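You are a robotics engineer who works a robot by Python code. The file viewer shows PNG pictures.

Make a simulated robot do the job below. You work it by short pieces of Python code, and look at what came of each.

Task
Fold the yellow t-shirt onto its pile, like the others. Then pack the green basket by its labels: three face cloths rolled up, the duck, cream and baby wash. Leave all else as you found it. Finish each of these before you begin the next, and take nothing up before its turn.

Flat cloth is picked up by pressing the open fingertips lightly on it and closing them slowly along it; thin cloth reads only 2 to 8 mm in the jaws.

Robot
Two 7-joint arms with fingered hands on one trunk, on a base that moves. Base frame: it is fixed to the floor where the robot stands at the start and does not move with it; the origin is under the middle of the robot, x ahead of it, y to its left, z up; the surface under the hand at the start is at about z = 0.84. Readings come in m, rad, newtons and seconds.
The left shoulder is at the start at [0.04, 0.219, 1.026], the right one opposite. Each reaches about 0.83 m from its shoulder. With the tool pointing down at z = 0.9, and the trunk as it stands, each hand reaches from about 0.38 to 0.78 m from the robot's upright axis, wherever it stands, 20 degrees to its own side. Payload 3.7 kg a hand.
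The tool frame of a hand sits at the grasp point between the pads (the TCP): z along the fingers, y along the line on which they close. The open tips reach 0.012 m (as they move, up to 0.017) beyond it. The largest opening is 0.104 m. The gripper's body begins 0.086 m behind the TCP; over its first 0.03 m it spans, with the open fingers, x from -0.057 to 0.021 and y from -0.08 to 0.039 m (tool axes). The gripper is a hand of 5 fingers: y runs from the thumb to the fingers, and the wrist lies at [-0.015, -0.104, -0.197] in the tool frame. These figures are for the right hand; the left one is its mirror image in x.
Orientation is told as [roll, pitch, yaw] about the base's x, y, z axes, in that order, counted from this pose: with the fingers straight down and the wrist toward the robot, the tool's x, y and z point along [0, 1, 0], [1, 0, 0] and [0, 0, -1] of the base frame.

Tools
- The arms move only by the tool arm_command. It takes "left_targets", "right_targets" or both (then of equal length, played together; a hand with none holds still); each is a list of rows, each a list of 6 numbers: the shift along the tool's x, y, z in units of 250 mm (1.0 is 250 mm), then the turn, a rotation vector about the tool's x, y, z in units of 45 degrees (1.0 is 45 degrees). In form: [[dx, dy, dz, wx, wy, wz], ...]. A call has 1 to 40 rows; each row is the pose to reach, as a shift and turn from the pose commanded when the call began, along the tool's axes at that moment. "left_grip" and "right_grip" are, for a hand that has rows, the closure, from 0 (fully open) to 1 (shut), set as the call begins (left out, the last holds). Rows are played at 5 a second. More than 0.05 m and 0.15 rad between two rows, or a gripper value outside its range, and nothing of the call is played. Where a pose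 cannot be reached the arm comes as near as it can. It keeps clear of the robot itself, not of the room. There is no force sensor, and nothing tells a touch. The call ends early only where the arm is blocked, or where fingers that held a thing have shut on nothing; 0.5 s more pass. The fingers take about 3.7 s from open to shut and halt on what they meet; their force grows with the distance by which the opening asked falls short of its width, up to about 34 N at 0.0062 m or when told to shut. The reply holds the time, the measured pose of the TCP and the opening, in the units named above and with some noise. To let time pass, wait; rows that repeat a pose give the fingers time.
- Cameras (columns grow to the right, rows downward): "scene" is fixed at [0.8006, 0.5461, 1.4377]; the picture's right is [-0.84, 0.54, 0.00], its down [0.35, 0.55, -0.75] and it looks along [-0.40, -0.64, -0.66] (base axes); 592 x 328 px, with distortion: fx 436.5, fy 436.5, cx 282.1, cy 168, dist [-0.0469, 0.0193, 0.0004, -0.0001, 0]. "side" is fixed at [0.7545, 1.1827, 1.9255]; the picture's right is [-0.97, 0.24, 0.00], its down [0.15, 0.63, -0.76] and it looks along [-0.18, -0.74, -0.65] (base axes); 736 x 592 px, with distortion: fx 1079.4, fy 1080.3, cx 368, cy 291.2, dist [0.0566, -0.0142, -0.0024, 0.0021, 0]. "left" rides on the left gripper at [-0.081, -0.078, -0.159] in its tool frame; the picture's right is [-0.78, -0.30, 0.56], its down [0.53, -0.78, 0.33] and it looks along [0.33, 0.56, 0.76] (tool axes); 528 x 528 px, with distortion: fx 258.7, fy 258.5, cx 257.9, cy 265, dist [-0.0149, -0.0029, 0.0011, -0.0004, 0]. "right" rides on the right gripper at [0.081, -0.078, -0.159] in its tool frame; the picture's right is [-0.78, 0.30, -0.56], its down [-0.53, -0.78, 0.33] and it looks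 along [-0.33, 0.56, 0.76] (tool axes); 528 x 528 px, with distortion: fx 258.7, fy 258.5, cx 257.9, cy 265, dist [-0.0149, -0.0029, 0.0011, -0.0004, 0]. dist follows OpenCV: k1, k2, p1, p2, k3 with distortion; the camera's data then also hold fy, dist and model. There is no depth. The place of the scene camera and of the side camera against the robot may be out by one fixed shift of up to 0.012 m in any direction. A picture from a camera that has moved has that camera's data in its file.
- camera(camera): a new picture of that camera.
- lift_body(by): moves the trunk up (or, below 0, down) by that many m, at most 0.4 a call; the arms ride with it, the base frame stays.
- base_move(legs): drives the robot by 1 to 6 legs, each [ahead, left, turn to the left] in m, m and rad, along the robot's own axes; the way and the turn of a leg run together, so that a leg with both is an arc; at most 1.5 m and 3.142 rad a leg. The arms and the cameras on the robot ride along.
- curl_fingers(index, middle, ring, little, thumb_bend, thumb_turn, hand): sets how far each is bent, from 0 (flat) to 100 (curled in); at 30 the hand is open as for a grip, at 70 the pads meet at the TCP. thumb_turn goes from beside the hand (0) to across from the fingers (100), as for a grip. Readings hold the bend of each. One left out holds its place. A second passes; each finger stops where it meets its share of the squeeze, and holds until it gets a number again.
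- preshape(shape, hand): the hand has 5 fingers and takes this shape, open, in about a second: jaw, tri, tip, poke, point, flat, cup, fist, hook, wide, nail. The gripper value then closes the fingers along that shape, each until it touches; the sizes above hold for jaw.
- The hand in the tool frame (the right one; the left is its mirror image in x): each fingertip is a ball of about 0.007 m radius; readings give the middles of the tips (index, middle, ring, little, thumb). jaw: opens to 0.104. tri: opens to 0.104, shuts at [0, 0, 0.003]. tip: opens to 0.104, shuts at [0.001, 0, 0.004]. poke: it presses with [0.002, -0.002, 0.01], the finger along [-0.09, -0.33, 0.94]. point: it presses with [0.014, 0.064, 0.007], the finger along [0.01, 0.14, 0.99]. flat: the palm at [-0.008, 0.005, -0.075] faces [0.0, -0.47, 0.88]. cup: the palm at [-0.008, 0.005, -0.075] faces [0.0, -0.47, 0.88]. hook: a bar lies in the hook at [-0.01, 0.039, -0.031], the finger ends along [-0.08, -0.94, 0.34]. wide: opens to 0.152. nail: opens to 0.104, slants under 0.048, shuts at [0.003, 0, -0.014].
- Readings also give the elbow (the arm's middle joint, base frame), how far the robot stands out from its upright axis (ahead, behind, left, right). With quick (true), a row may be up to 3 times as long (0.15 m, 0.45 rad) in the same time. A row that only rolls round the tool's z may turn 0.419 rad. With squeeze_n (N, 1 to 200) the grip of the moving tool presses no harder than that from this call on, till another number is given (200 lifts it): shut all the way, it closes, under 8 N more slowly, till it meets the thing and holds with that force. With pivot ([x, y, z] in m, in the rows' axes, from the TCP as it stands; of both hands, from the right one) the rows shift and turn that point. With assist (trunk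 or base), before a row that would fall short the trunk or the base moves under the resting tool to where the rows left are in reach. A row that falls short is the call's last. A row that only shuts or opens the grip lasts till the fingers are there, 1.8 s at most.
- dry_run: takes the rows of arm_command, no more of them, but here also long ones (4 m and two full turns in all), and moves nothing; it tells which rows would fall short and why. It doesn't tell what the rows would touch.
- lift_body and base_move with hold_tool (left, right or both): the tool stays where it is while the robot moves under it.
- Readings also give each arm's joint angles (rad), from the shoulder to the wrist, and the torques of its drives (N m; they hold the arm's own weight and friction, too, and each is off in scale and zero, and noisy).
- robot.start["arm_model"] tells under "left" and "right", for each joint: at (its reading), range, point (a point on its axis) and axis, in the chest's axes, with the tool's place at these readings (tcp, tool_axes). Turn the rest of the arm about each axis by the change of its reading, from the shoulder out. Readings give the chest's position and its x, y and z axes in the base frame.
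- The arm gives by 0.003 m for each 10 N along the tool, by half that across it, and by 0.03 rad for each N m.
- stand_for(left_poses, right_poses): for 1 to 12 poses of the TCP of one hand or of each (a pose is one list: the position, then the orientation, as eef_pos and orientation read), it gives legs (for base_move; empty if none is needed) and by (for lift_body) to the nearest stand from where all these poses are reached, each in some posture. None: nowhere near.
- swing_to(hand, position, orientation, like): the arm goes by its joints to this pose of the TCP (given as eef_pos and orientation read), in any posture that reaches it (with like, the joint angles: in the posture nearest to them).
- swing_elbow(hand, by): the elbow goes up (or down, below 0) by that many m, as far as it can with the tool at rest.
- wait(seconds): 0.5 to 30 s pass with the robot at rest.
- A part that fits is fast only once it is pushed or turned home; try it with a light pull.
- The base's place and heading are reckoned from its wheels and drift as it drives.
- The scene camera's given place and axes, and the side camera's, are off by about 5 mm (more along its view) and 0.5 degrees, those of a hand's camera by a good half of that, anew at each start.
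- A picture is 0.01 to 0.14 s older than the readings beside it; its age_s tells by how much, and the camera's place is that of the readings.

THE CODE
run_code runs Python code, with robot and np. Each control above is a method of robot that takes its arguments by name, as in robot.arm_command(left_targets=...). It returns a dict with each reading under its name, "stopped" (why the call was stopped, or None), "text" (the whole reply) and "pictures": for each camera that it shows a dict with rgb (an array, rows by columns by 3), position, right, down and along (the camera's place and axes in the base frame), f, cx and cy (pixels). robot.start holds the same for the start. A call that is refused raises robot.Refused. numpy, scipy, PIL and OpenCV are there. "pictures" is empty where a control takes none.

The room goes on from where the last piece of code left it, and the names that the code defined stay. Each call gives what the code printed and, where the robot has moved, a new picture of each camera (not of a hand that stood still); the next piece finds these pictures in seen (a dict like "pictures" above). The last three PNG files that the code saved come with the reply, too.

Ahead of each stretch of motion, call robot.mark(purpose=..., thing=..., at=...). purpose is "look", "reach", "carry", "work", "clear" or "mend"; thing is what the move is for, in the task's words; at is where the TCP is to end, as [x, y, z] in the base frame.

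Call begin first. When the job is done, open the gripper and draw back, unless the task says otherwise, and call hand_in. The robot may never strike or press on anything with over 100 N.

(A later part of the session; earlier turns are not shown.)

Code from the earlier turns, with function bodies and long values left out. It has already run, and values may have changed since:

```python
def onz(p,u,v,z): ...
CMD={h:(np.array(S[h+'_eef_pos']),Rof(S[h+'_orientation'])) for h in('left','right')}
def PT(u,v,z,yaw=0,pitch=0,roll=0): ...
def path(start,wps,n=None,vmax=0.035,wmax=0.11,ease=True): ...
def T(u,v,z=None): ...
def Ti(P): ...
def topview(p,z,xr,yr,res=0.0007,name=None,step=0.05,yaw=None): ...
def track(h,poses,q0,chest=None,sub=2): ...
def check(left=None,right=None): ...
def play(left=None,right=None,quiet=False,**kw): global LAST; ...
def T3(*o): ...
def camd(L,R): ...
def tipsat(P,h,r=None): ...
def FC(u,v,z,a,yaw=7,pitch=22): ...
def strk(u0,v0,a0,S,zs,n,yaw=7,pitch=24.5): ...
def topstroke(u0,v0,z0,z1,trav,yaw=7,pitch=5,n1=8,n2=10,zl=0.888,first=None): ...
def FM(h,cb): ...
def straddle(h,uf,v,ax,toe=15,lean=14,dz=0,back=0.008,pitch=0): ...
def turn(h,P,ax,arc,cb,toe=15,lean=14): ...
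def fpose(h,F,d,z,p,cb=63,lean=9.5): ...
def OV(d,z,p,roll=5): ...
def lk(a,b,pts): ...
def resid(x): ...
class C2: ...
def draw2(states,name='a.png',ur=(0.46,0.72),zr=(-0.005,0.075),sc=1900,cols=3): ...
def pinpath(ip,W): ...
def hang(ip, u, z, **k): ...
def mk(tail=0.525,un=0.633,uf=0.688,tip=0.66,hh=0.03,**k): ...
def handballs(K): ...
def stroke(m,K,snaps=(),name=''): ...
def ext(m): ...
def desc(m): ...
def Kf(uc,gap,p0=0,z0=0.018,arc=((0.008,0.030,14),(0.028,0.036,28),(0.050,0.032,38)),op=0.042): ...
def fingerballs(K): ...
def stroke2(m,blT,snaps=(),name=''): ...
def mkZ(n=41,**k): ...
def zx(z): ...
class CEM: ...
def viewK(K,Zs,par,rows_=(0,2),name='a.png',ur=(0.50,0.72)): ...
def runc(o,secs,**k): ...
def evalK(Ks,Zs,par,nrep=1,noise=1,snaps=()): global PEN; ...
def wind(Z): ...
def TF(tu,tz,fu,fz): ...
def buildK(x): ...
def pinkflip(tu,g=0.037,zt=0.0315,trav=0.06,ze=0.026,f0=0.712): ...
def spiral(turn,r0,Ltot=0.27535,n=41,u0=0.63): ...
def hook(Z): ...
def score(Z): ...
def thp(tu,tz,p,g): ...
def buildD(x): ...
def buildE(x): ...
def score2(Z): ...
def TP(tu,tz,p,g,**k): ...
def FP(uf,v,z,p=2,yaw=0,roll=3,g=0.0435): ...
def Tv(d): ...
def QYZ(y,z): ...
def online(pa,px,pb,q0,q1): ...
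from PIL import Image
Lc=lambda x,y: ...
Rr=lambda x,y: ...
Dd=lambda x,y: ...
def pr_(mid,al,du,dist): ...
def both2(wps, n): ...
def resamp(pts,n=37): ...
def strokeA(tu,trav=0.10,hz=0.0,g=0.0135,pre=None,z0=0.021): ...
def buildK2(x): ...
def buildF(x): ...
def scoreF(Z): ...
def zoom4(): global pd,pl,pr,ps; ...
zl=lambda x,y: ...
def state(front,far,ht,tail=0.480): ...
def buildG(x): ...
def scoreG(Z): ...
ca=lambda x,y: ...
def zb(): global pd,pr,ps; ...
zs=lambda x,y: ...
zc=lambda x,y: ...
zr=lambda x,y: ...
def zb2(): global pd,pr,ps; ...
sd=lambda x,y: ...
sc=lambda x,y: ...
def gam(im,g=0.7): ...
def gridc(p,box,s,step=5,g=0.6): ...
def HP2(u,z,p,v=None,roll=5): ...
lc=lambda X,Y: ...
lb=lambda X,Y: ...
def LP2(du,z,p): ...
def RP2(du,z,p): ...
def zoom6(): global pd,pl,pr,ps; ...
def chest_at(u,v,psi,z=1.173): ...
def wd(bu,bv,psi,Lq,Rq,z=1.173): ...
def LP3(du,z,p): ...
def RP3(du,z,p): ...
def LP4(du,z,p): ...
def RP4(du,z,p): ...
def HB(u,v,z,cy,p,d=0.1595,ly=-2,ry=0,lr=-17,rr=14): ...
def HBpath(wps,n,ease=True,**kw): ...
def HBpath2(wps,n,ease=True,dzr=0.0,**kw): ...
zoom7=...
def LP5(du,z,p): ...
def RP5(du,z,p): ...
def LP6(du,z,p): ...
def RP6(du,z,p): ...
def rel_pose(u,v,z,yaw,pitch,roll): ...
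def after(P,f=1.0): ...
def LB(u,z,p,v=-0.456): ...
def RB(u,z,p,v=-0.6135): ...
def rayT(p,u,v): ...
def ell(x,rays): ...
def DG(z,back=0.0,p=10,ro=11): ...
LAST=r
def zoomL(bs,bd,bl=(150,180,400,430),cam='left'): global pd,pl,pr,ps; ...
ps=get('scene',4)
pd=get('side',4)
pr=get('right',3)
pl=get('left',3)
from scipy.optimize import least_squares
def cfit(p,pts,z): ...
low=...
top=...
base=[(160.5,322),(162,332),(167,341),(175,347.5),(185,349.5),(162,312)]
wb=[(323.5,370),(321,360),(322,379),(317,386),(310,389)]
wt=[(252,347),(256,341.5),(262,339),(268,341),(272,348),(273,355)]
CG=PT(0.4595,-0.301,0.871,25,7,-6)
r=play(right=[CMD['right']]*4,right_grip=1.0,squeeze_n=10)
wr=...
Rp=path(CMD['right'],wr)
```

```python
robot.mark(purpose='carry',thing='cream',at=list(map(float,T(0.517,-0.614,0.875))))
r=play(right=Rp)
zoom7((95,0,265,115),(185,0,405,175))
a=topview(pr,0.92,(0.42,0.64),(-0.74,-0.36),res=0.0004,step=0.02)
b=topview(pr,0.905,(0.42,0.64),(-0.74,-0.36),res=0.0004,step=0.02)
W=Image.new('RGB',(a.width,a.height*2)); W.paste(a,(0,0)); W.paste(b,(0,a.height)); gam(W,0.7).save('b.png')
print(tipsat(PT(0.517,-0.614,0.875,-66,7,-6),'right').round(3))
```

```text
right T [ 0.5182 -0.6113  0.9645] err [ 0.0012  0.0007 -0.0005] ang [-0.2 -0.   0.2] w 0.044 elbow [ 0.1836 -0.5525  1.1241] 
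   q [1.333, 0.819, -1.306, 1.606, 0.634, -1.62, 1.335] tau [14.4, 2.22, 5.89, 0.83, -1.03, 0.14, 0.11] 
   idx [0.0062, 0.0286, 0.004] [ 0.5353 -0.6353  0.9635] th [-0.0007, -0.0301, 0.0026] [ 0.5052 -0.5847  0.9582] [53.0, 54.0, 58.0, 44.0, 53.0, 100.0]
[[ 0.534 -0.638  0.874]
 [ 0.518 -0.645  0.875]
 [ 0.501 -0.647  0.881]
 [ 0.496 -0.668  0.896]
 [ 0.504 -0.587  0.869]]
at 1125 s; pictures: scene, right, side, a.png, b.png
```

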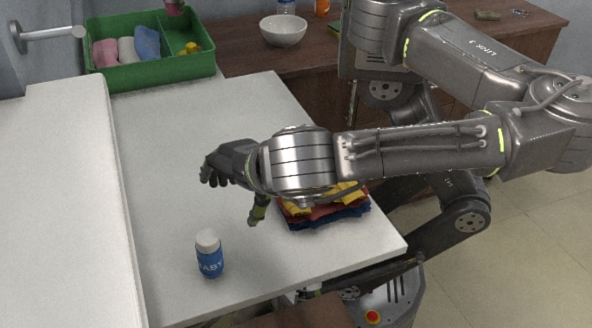

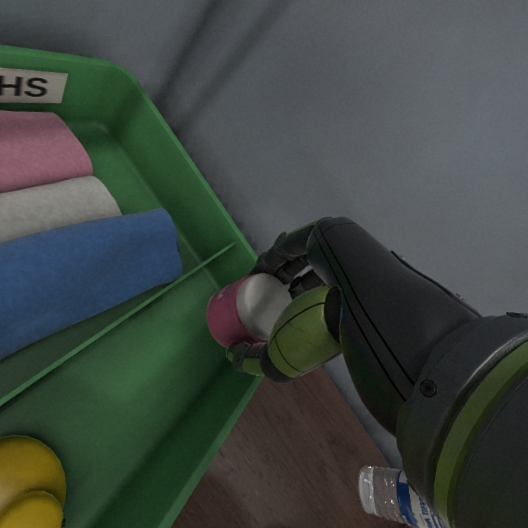

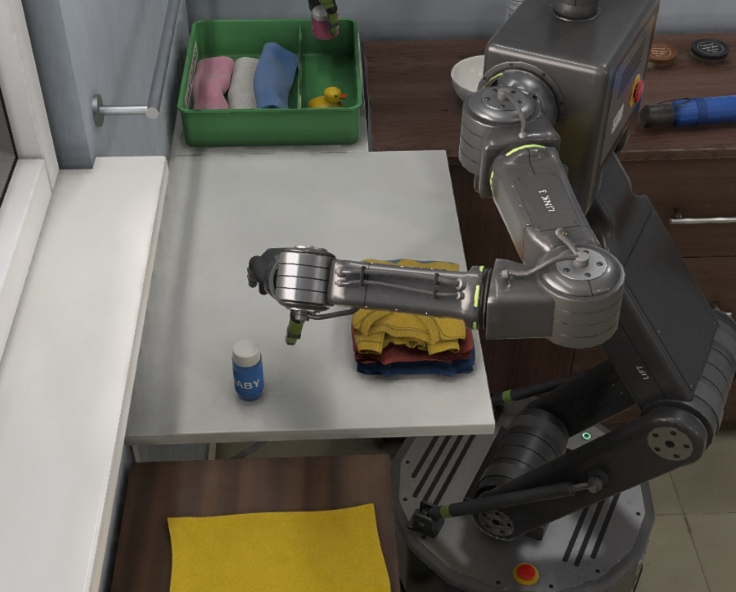

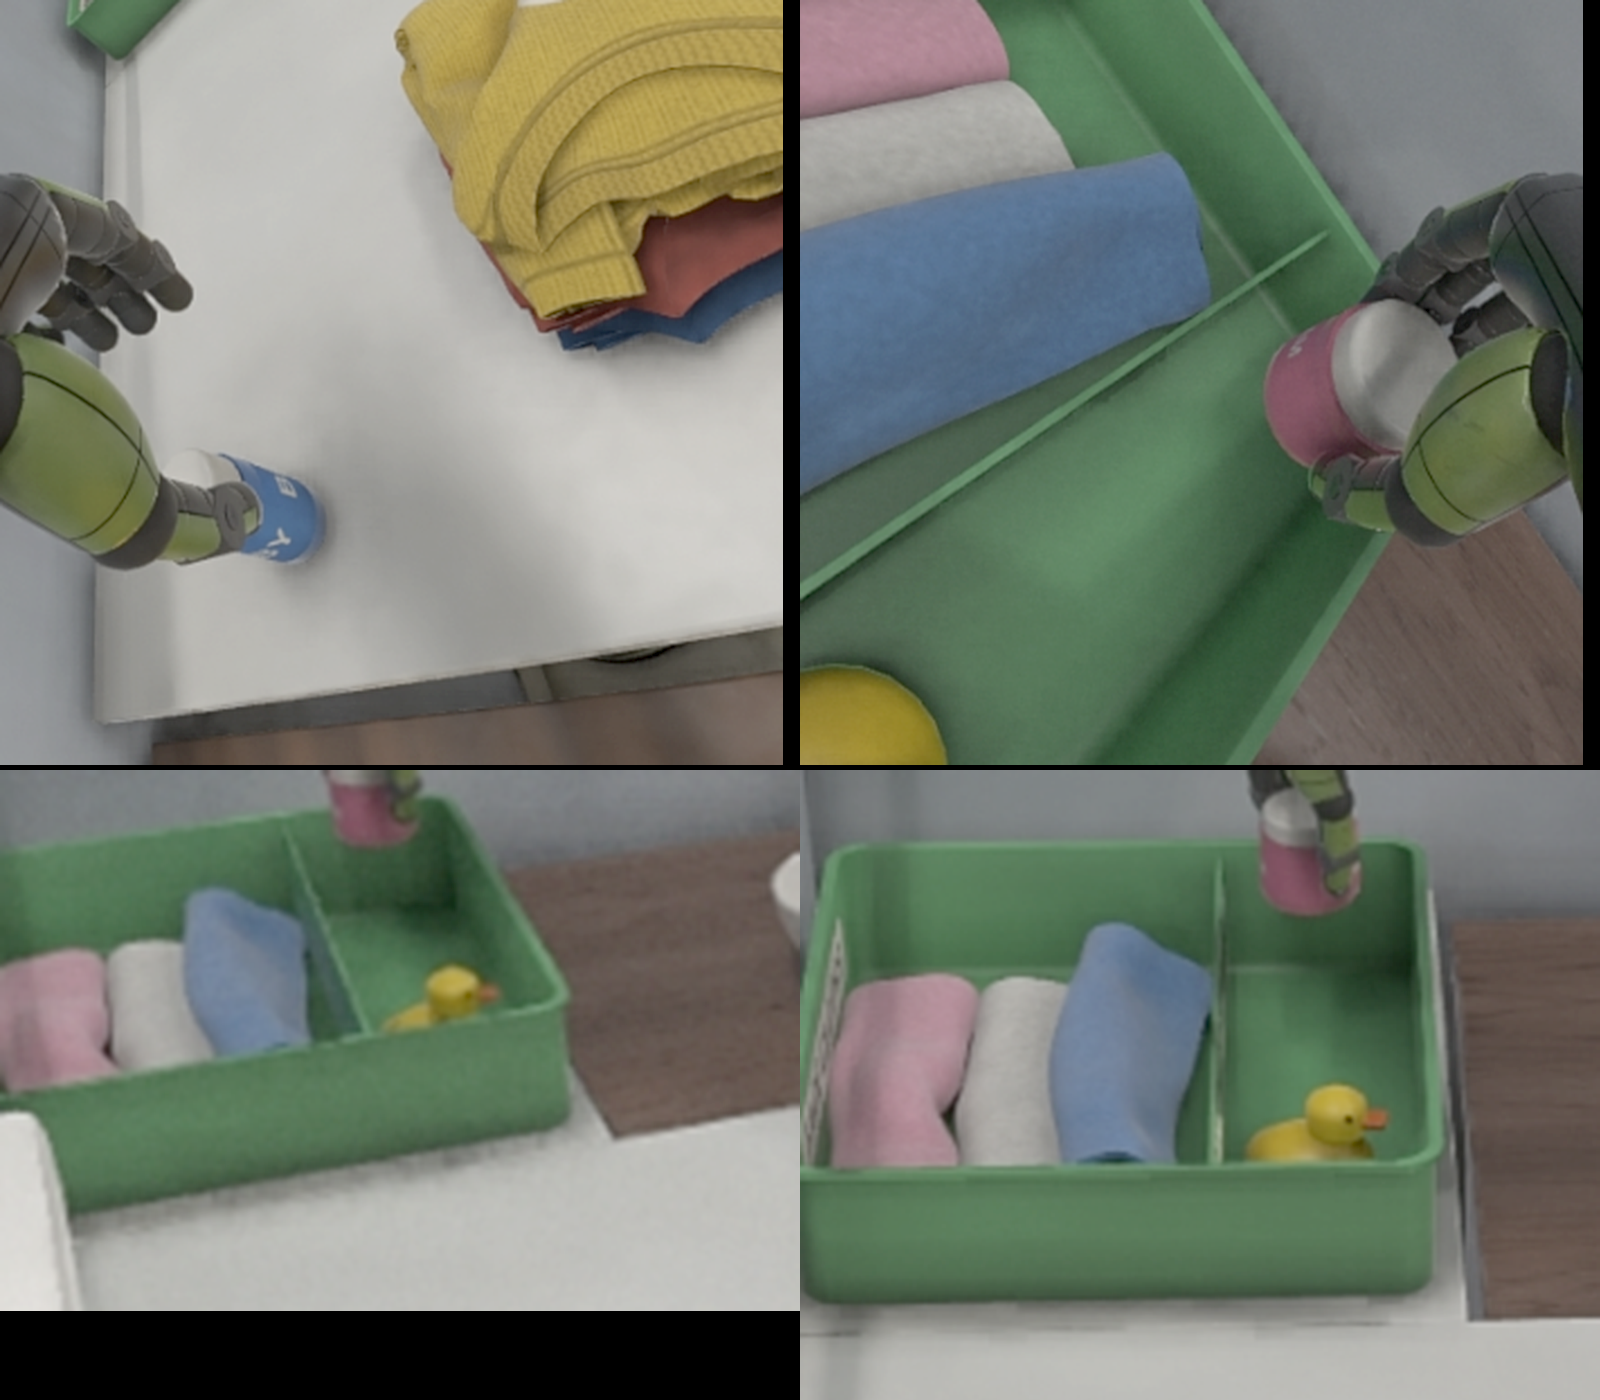

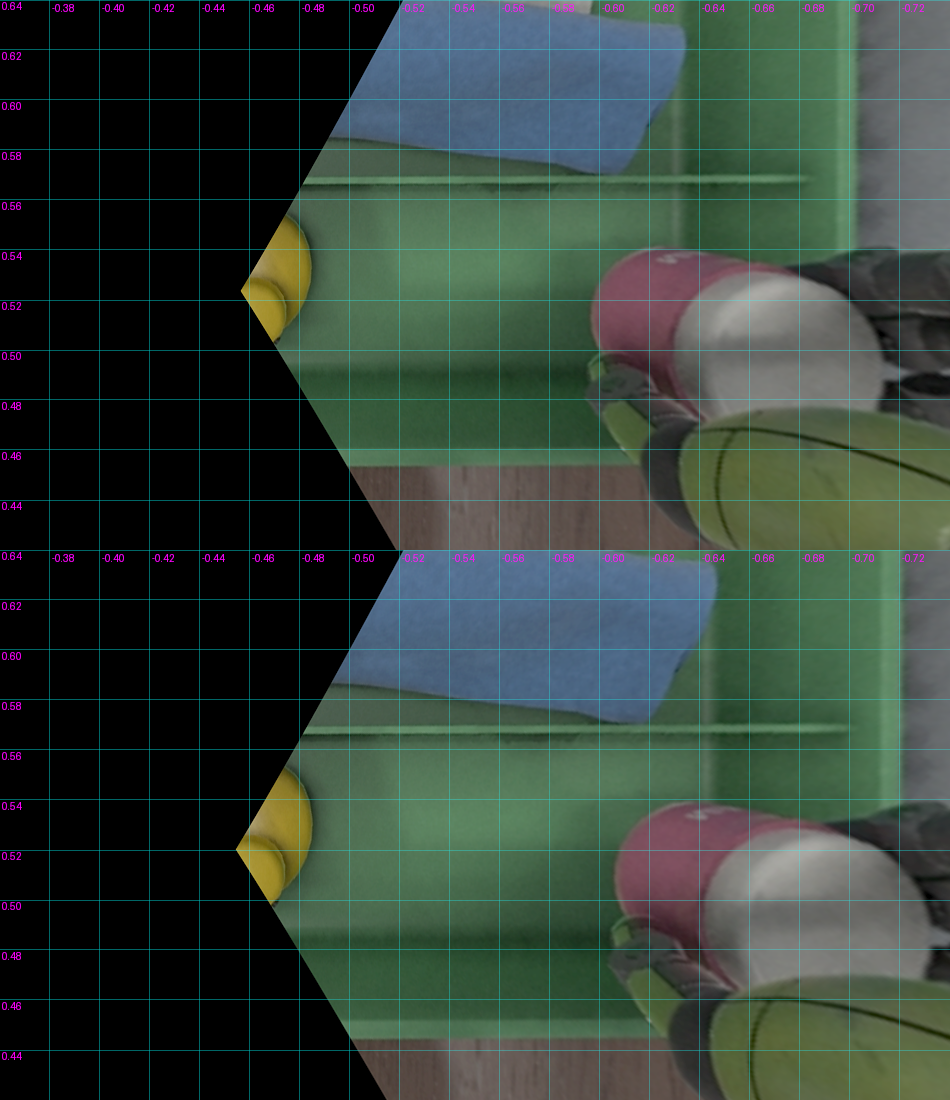

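```python
CP=PT(0.516,-0.614,0.8745,-66,7,-6)
Rp=path(CMD['right'],[CP],n=8)
r=play(right=Rp)
zoomL((130,0,220,75),(270,0,370,83),(120,180,400,460),cam='right')
```

```text
right T [ 0.517  -0.6134  0.8748] err [0.001  0.0006 0.0003] ang [-0.2  0.1  0.2] w 0.044 elbow [ 0.181  -0.5448  1.089 ] 
   q [1.18, 0.794, -1.363, 1.534, 0.522, -1.466, 1.438] tau [13.65, 2.55, 5.38, 1.19, -0.61, 0.11, 0.06] 
   idx [0.0062, 0.0286, 0.004] [ 0.5341 -0.6374  0.8738] th [-0.0007, -0.0301, 0.0026] [ 0.504  -0.5868  0.8685] [53.0, 54.0, 58.0, 44.0, 53.0, 100.0]
at 1126 s; pictures: scene, right, side, a.png
```

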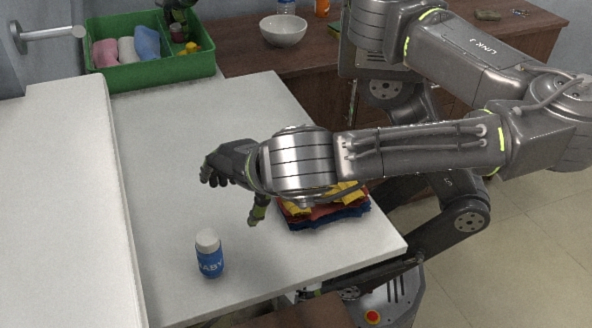

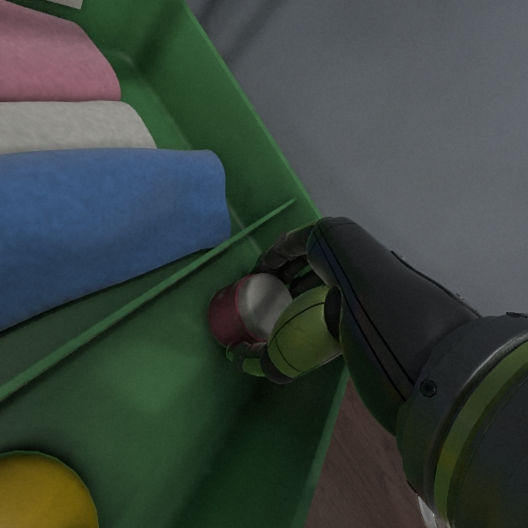

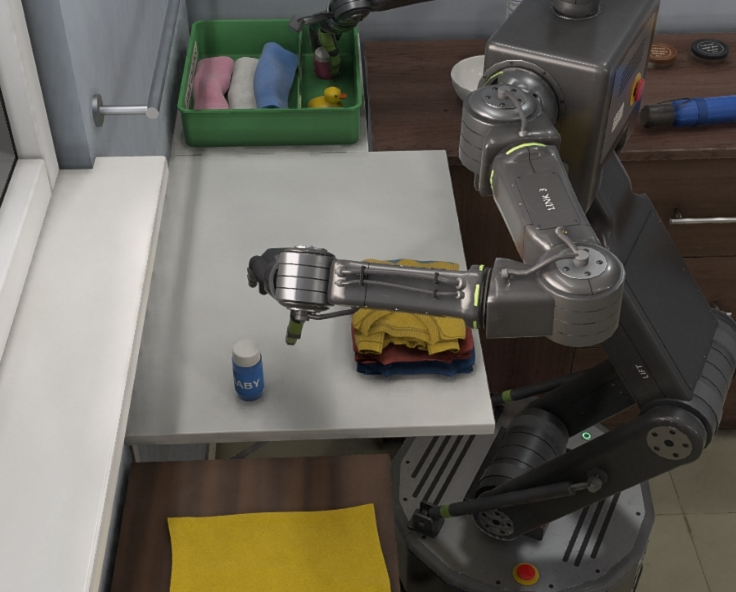

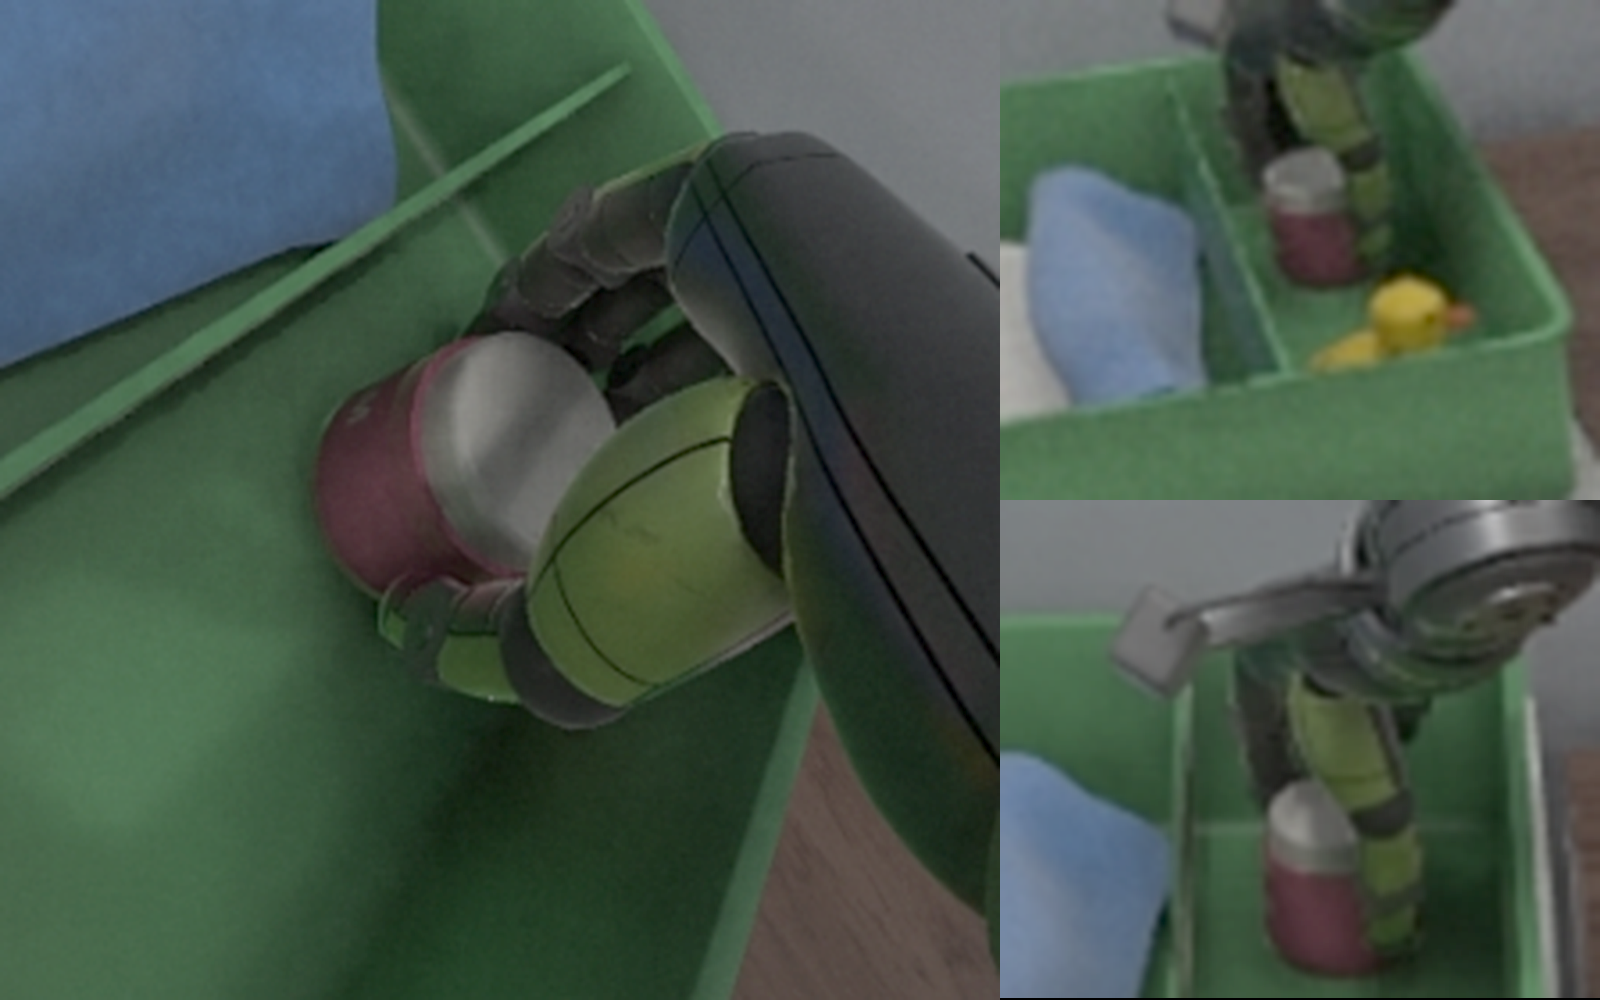

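```python
wr=[PT(0.516,-0.614,0.935,-66,7,-6),PT(0.50,-0.618,0.975,-58,7,-5),PT(0.41,-0.645,1.0,-20,7,0)]
Rp=path(CMD['right'],wr,n=14)
wl=[PT(0.61,0.256,0.972,-75,12,8),PT(0.625,0.256,0.945,-72,12,8)]
Lp=path(CMD['left'],wl,n=8); Lp=[CMD['left']]*(len(Rp)-len(Lp))+Lp
if check(Lp,Rp):
    robot.mark(purpose='clear',thing='cream',at=list(map(float,Rp[-1][0])))
    r=play(right=[CMD['right']]*2,right_grip=0.39)
    r=play(right=Rp[:5],quiet=True)
    robot.mark(purpose='reach',thing='baby wash',at=list(map(float,T(0.626,0.257,0.895))))
    r=play(left=Lp[5:],right=Rp[5:],left_grip=0.3)
    zoom7((160,180,290,290),(185,0,405,175))
```

```text
left elbow lowest [0.287  0.4514 1.1686] last [0.287  0.4514 1.1686] v range 0.4487 0.4514 wrist last [0.5688 0.3884 1.1162] maxerr 0.0000 q [ 1.59  2.12 -1.78  1.92  2.29 -0.9  -1.35]
right elbow lowest [ 0.1811 -0.5466  1.0962] last [-0.0025 -0.5599  1.1621] v range -0.5705 -0.5466 wrist last [ 0.2848 -0.6154  1.183 ] maxerr 0.0000 q [ 1.26  1.42 -1.2   1.79  1.34 -0.9   0.29]
every row is in reach
right T [ 0.5169 -0.6135  0.8736] err [ 0.0009  0.0005 -0.0009] ang [-0.2  0.1  0.2] w 0.0633 elbow [ 0.182  -0.5447  1.089 ] 
   q [1.178, 0.792, -1.365, 1.531, 0.52, -1.463, 1.438] tau [14.06, 2.77, 5.23, 1.19, -0.84, 0.07, 0.1] 
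   idx [0.0063, 0.0389, 0.0041] [ 0.5383 -0.6468  0.8738] th [0.0, -0.0392, 0.0035] [ 0.5008 -0.5785  0.8652] [46.0, 45.0, 46.0, 46.0, 46.0, 99.0]
left T [0.6259 0.2569 0.9433] err [ 0.0009  0.0009 -0.0017] ang [-0.2  0.2  0.1] w 0.0722 elbow [0.2877 0.4517 1.1678] 
   q [1.592, 2.121, -1.78, 1.915, 2.295, -0.897, -1.356] tau [-1.7, -0.49, 7.53, 0.9, 1.05, 0.35, -0.26] 
   idx [-0.0054, 0.0429, 0.0038] [0.6346 0.2146 0.948 ] th [-0.0004, -0.0444, 0.003] [0.6125 0.2975 0.931 ] [42.0, 42.0, 42.0, 43.0, 43.0, 99.0]
right T [ 0.4111 -0.6442  0.9996] err [ 0.0011  0.0008 -0.0004] ang [-0.   0.2 -0.2] w 0.0633 elbow [-0.0016 -0.5595  1.1611] 
   q [1.243, 1.419, -1.176, 1.794, 1.333, -0.908, 0.297] tau [8.63, 3.98, 6.56, 0.19, -0.14, 0.97, 0.09] 
   idx [0.0058, 0.0382, 0.0041] [ 0.4491 -0.652   1.0001] th [0.0, -0.0392, 0.0035] [ 0.3749 -0.6309  0.9914] [46.0, 45.0, 46.0, 46.0, 46.0, 99.0]
at 1133 s; pictures: scene, right, left, side, a.png
```

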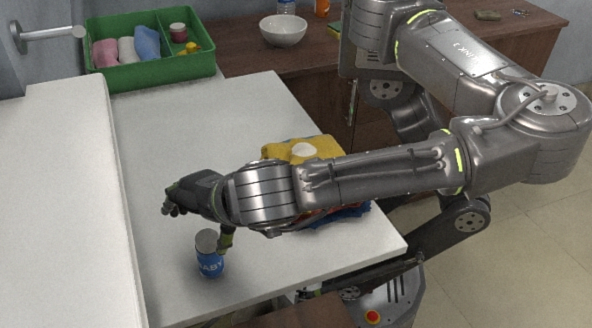

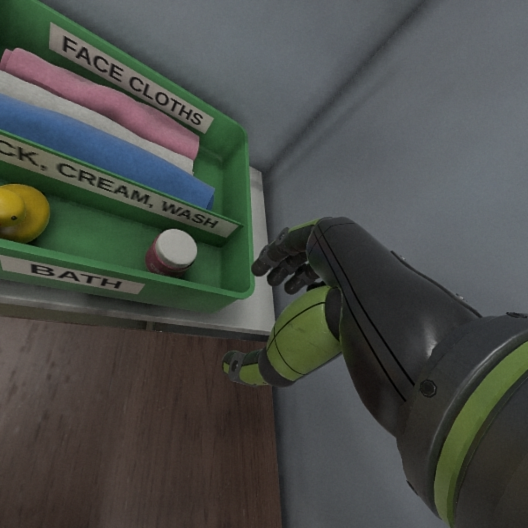

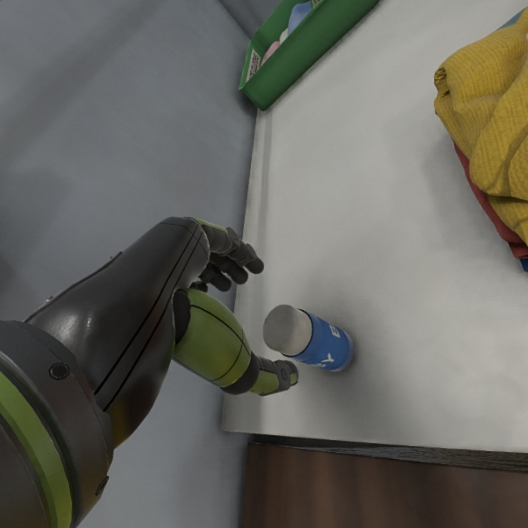

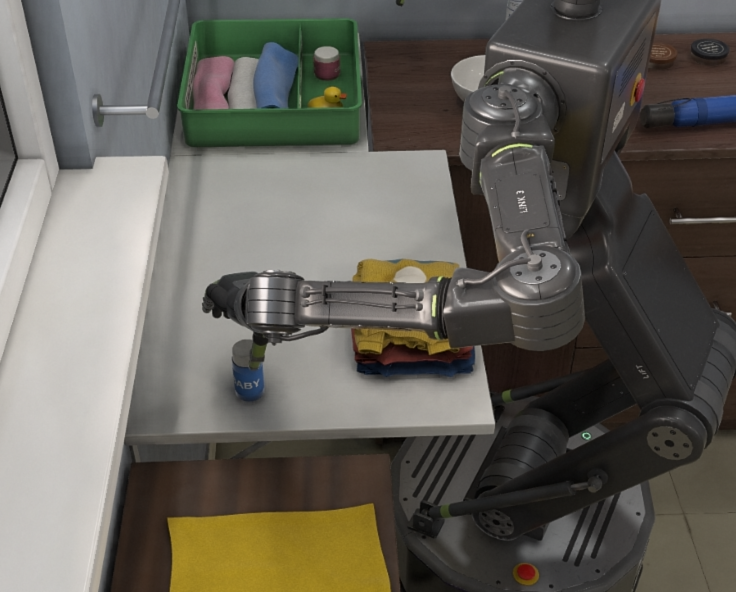

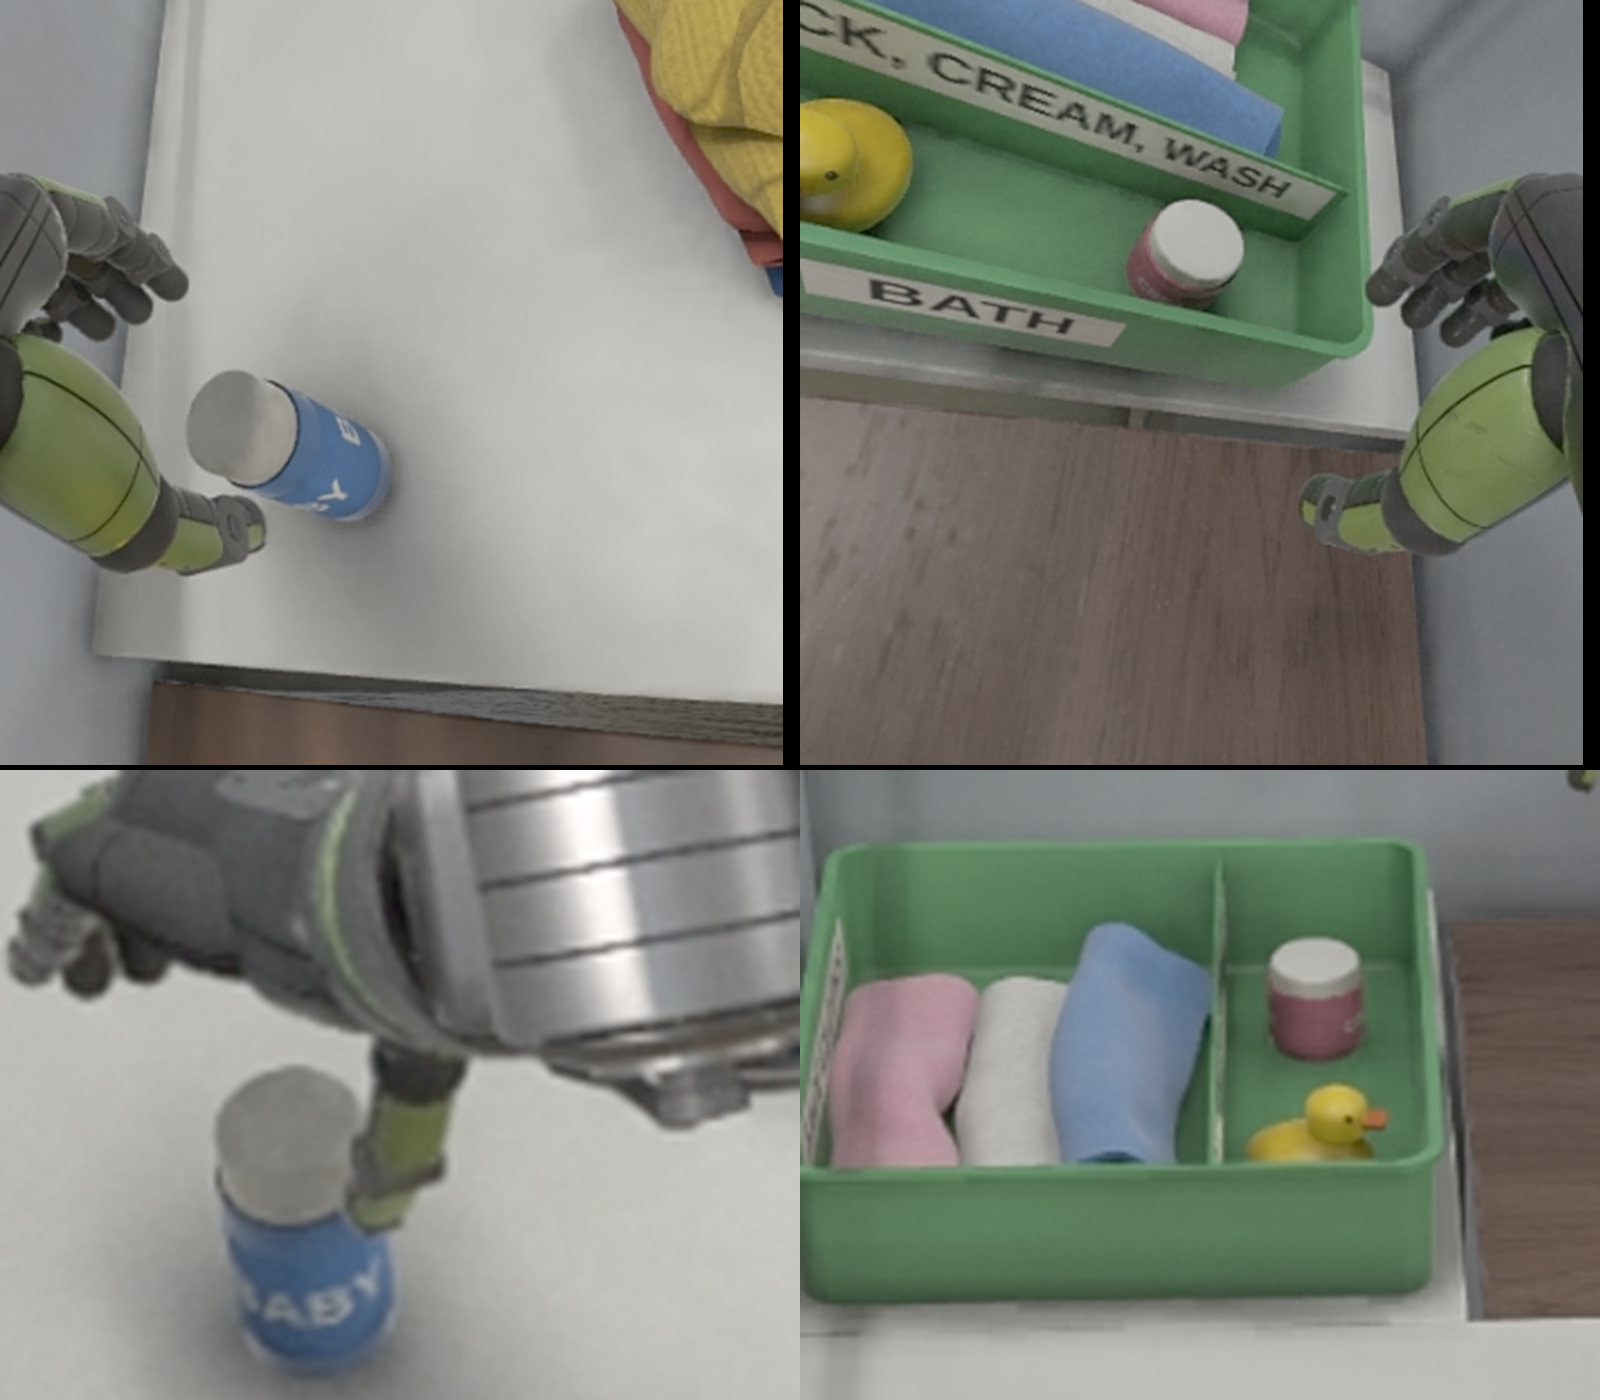

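```python
gridc(pl,(255,295,365,380),11,step=5,g=0.8).save('a.png')
a=topview(pl,0.926,(0.58,0.68),(0.21,0.31),res=0.0002,step=0.01); b=topview(pl,0.841,(0.58,0.68),(0.21,0.31),res=0.0002,step=0.01)
c=topview(pr,0.891,(0.44,0.60),(-0.70,-0.42),res=0.00028,step=0.02)
W=Image.new('RGB',(1002,500+c.height)); W.paste(a,(0,0)); W.paste(b,(500,0)); W.paste(c,(0,500)); gam(W,0.8).save('b.png')
```

```text
at 1133 s; pictures: a.png, b.png
```

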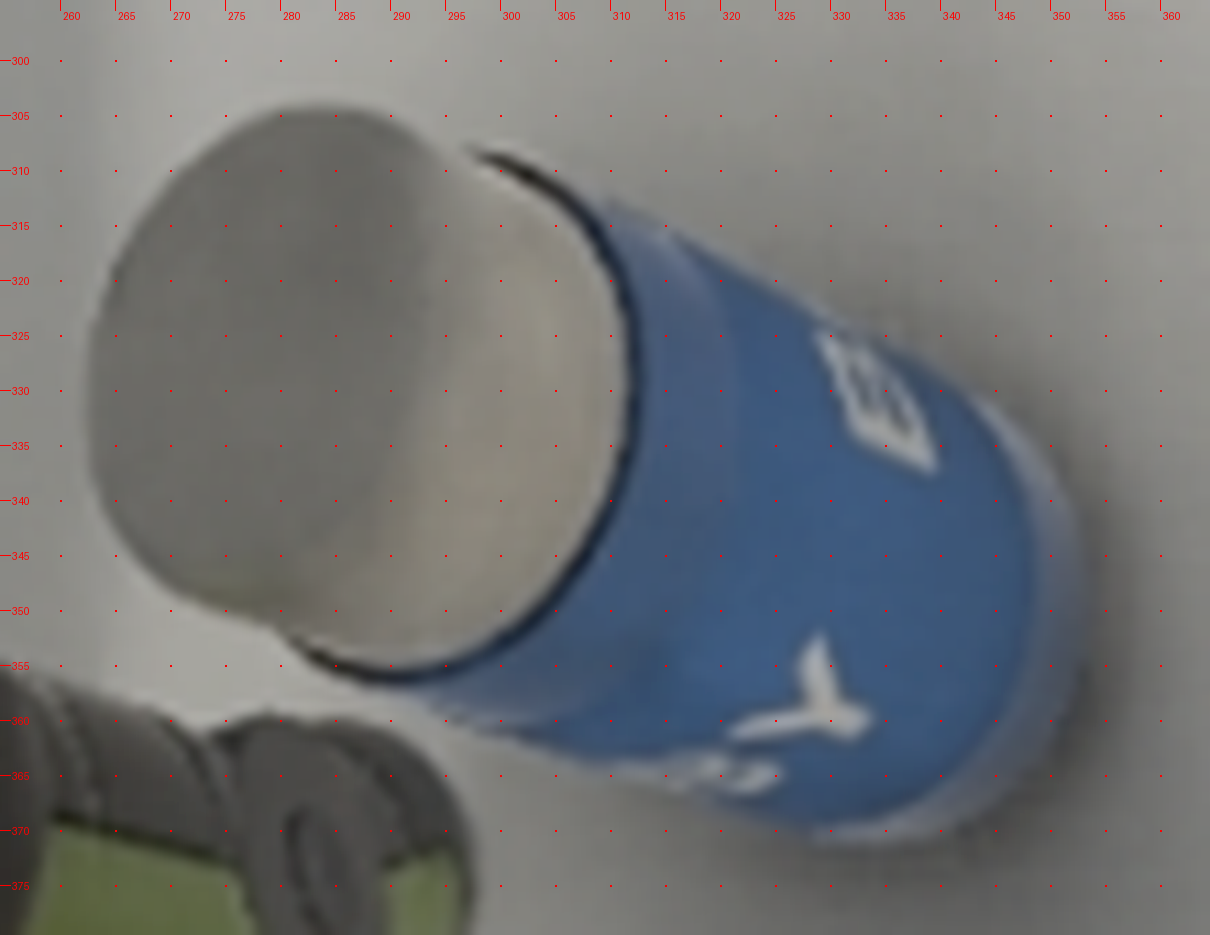

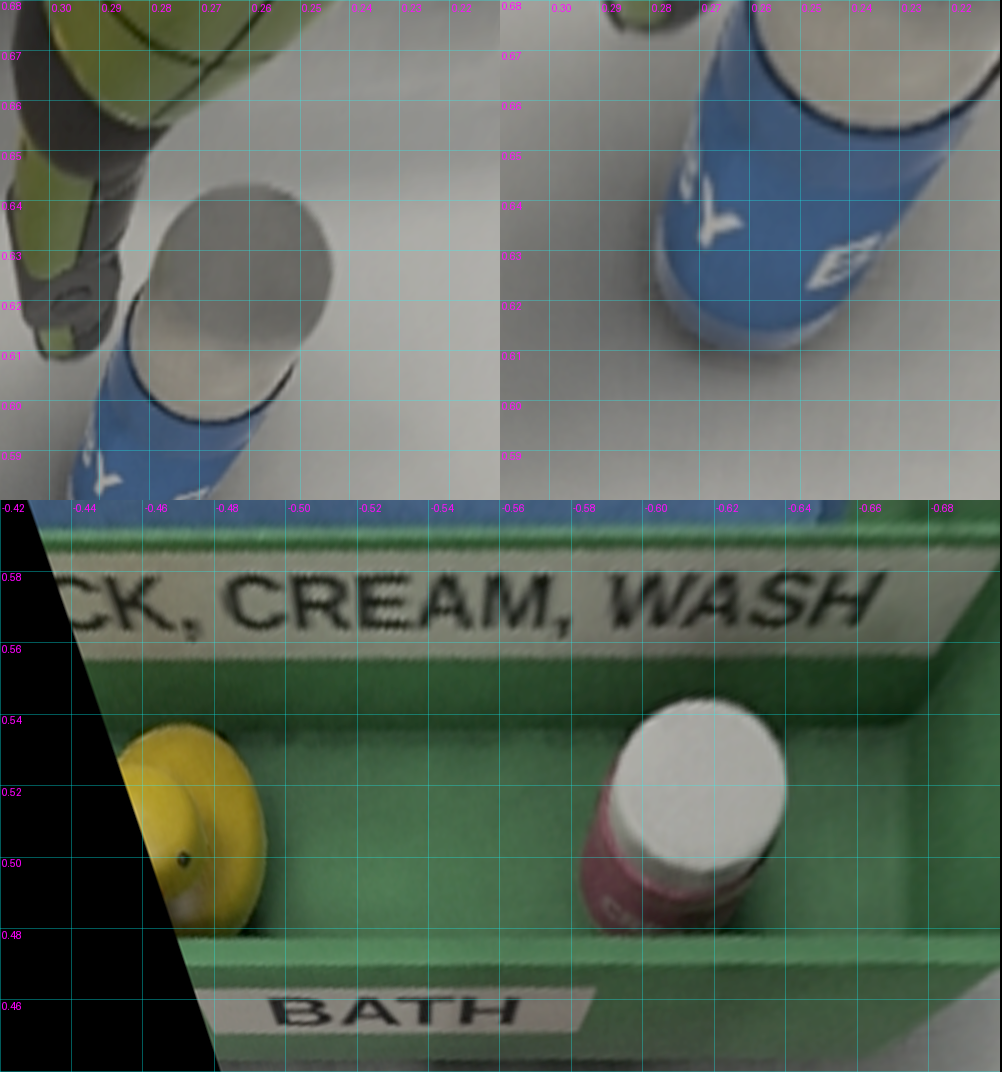

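```python
WG=PT(0.625,0.2585,0.8965,-72,12,8)
r=play(left=path(CMD['left'],[WG],n=5))
zoomL((160,195,270,287),(195,310,305,402),(180,200,440,460))
```

```text
left T [0.6258 0.2588 0.8951] err [ 0.0008  0.0003 -0.0014] ang [-0.2  0.2  0.1] w 0.0722 elbow [0.2973 0.4515 1.1582] 
   q [1.637, 2.091, -1.962, 1.866, 2.323, -0.81, -1.485] tau [-1.33, -0.77, 7.41, 1.22, 1.06, 0.3, -0.27] 
   idx [-0.0054, 0.0429, 0.0038] [0.6345 0.2165 0.8998] th [-0.0004, -0.0444, 0.003] [0.6125 0.2994 0.8828] [42.0, 42.0, 42.0, 43.0, 43.0, 99.0]
at 1134 s; pictures: scene, left, side, a.png
```

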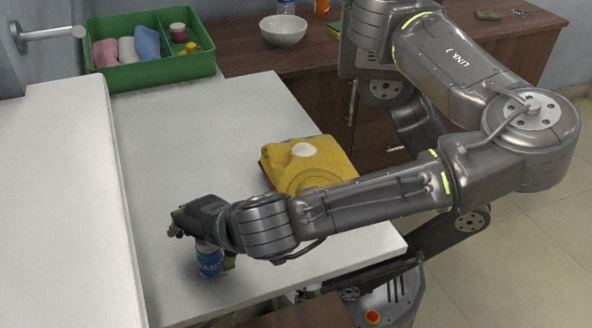

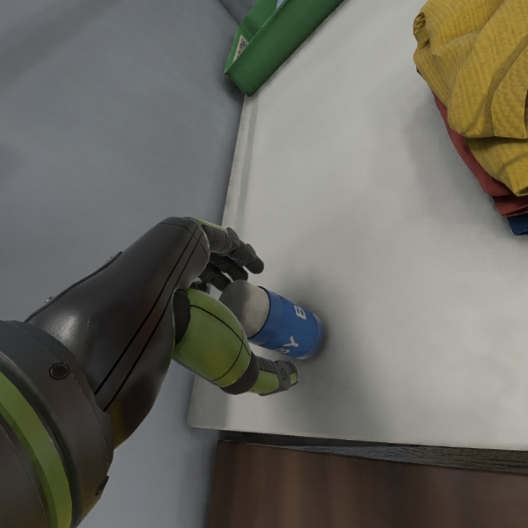

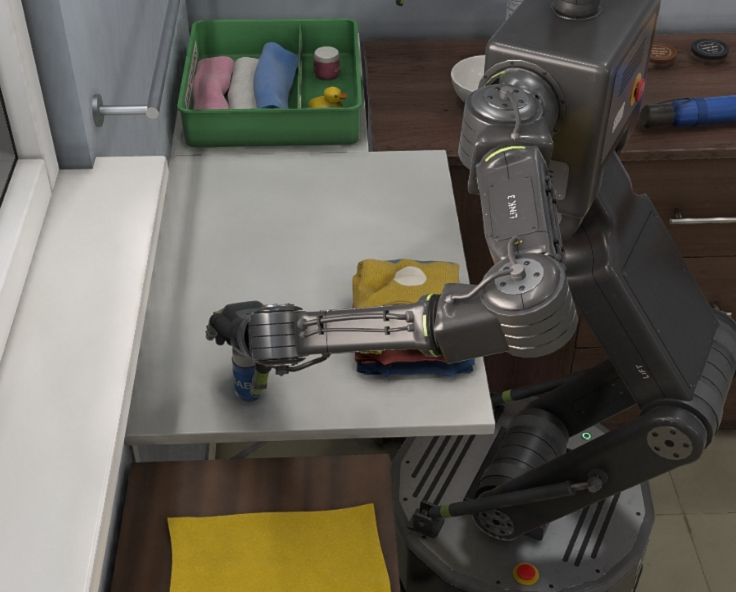

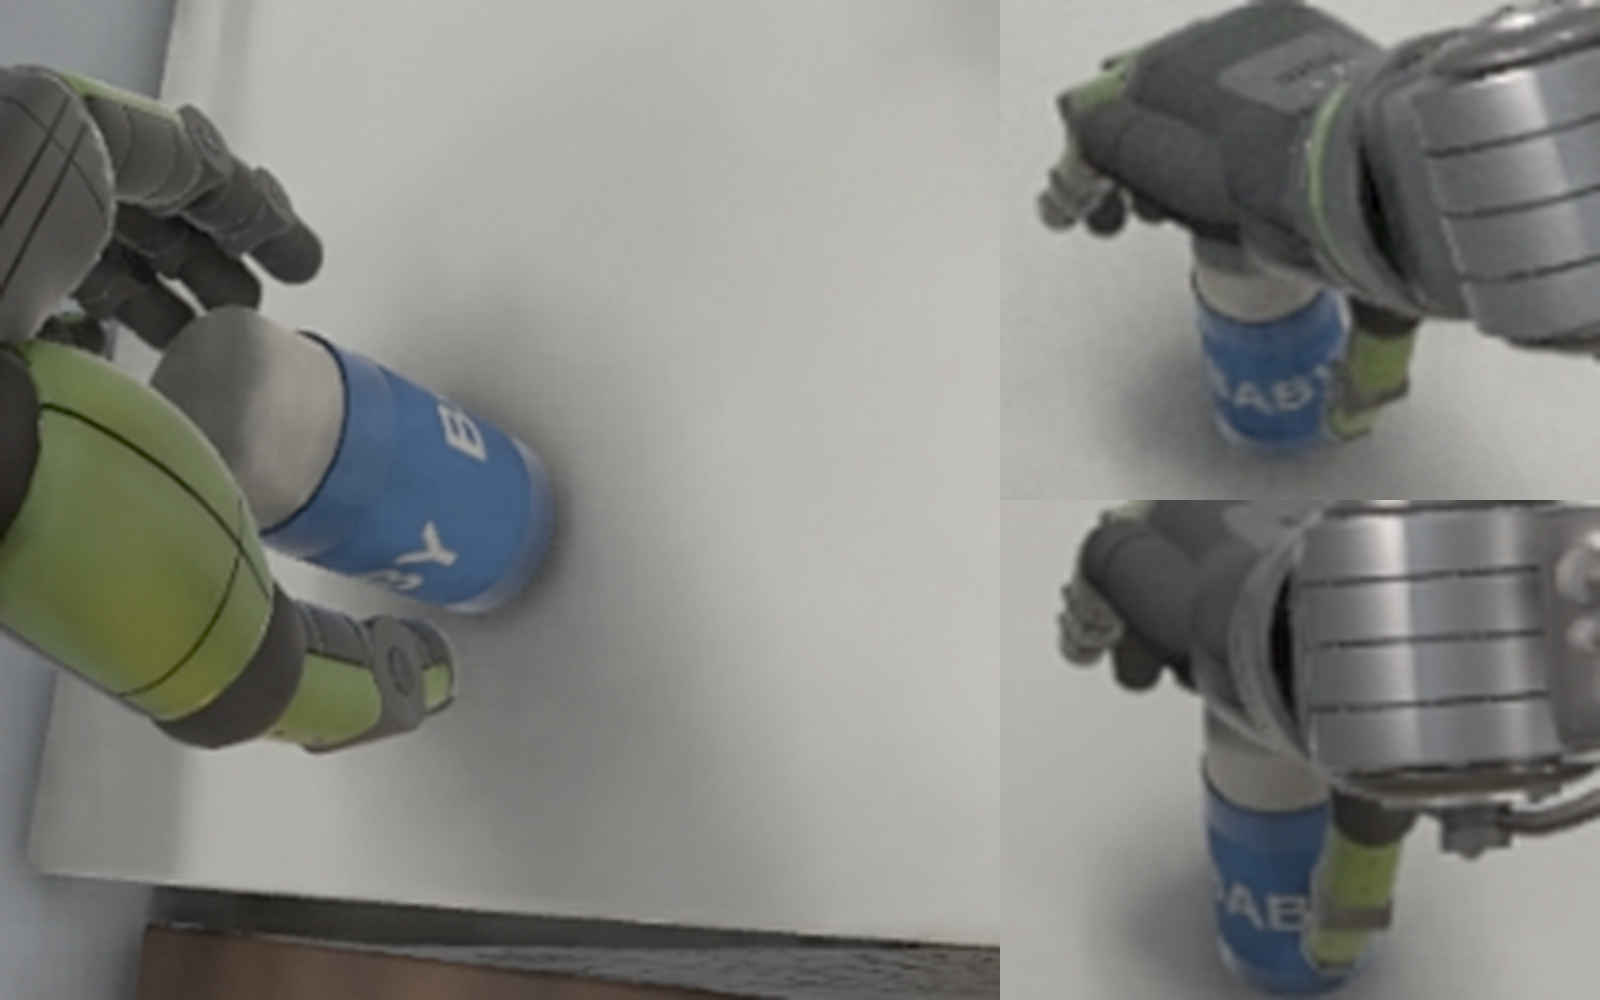

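```python
r=play(left=[CMD['left']]*5,left_grip=1.0,squeeze_n=8)
print(r['left_fingertips'])
wl=[PT(0.624,0.253,0.93,-73,12,8),PT(0.618,0.17,0.965,-78,12,8),PT(0.605,0.0,0.985,-86,12,8),PT(0.56,-0.25,1.008,-93,12,8),PT(0.522,-0.46,1.015,-99,12,8),PT(0.514,-0.536,1.0,-100,12,8)]
Lp=path(CMD['left'],wl); print(len(Lp))
tr=track('left',Lp,LAST['left_joint angles'])
for P,(q,pts,e) in list(zip(Lp,tr))[::3]+[(Lp[-1],tr[-1])]:
    print(Ti(P[0]).round(3),'wrist',Ti(P[0]+P[1]@[0.015,-0.104,-0.197]).round(3),'elbow',Ti(pts[3]).round(3),q.round(2),round(e,4))
Ld=path(Lp[-1],[PT(0.513,-0.54,0.90,-100,12,8)])
check(left=Lp+Ld); print(camd(Lp[-6:]+Ld,[CMD['right']]*20))
zoomL((160,195,270,287),(195,310,305,402),(180,200,440,460))
```

```text
left T [0.6256 0.2587 0.8953] err [ 0.0006  0.0002 -0.0012] ang [-0.2  0.2  0.1] w 0.034 elbow [0.2961 0.4514 1.158 ] 
   q [1.637, 2.091, -1.96, 1.868, 2.321, -0.81, -1.484] tau [-1.46, -0.92, 7.62, 1.19, 1.08, 0.21, -0.27] 
   idx [-0.0059, 0.0226, 0.0044] [0.6278 0.2351 0.895 ] th [0.0002, -0.0271, 0.0032] [0.6181 0.2835 0.8865] [58.0, 58.0, 63.0, 44.0, 55.0, 100.0]
[[-0.0059, 0.0226, 0.0044], [0.0107, 0.0233, 0.0049], [0.0272, 0.0172, -0.0003], [0.0428, 0.0428, -0.0132], [0.0002, -0.0271, 0.0032]]
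31
[0.624 0.256 0.92 ] wrist [0.57  0.388 1.092] elbow [0.292 0.451 1.164] [ 1.61  2.1  -1.87  1.89  2.31 -0.86 -1.43] 0.0
[0.621 0.208 0.956] wrist [0.574 0.344 1.127] elbow [0.304 0.451 1.174] [ 1.56  2.06 -1.73  2.02  2.25 -0.85 -1.26] 0.0
[0.615 0.132 0.971] wrist [0.578 0.27  1.143] elbow [0.345 0.446 1.18 ] [ 1.5   1.93 -1.64  2.16  2.12 -0.75 -1.01] 0.0
[0.61  0.048 0.98 ] wrist [0.582 0.188 1.152] elbow [0.411 0.426 1.179] [ 1.46  1.72 -1.56  2.25  1.89 -0.67 -0.67] 0.0
[ 0.599 -0.044  0.99 ] wrist [0.58  0.098 1.161] elbow [0.49  0.378 1.17 ] [ 1.47  1.42 -1.52  2.27  1.59 -0.68 -0.26] 0.0
[ 0.582 -0.139  1.   ] wrist [0.569 0.004 1.171] elbow [0.559 0.298 1.166] [ 1.51  1.09 -1.51  2.21  1.34 -0.74  0.09] 0.0
[ 0.563 -0.233  1.007] wrist [ 0.557 -0.09   1.178] elbow [0.597 0.201 1.167] [ 1.53  0.76 -1.51  2.05  1.23 -0.8   0.26] 0.0
[ 0.546 -0.322  1.011] wrist [ 0.546 -0.178  1.183] elbow [0.604 0.11  1.169] [ 1.54  0.47 -1.51  1.82  1.22 -0.81  0.27] 0.0
[ 0.531 -0.401  1.014] wrist [ 0.537 -0.258  1.186] elbow [0.588 0.031 1.171] [ 1.55  0.22 -1.51  1.55  1.27 -0.79  0.19] 0.0
[ 0.52  -0.471  1.014] wrist [ 0.531 -0.328  1.186] elbow [ 0.556 -0.036  1.169] [ 1.55 -0.02 -1.5   1.23  1.37 -0.78  0.02] 0.0
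[ 0.514 -0.536  1.   ] wrist [ 0.526 -0.393  1.171] elbow [ 0.501 -0.101  1.159] [ 1.51 -0.28 -1.46  0.79  1.49 -0.76 -0.25] 0.0
[ 0.514 -0.536  1.   ] wrist [ 0.526 -0.393  1.171] elbow [ 0.501 -0.101  1.159] [ 1.51 -0.28 -1.46  0.79  1.49 -0.76 -0.25] 0.0
left elbow lowest [ 0.4802 -0.1088  1.1047] last [ 0.4802 -0.1088  1.1047] v range -0.1088 0.4511 wrist last [ 0.5256 -0.3968  1.0713] maxerr 0.0000 q [ 1.32 -0.34 -1.51  0.65  1.47 -0.62 -0.38]
every row is in reach
[0.25 0.23 0.21 0.19 0.17 0.15 0.15 0.16 0.18 0.19]
at 1137 s; pictures: scene, left, side, a.png
```

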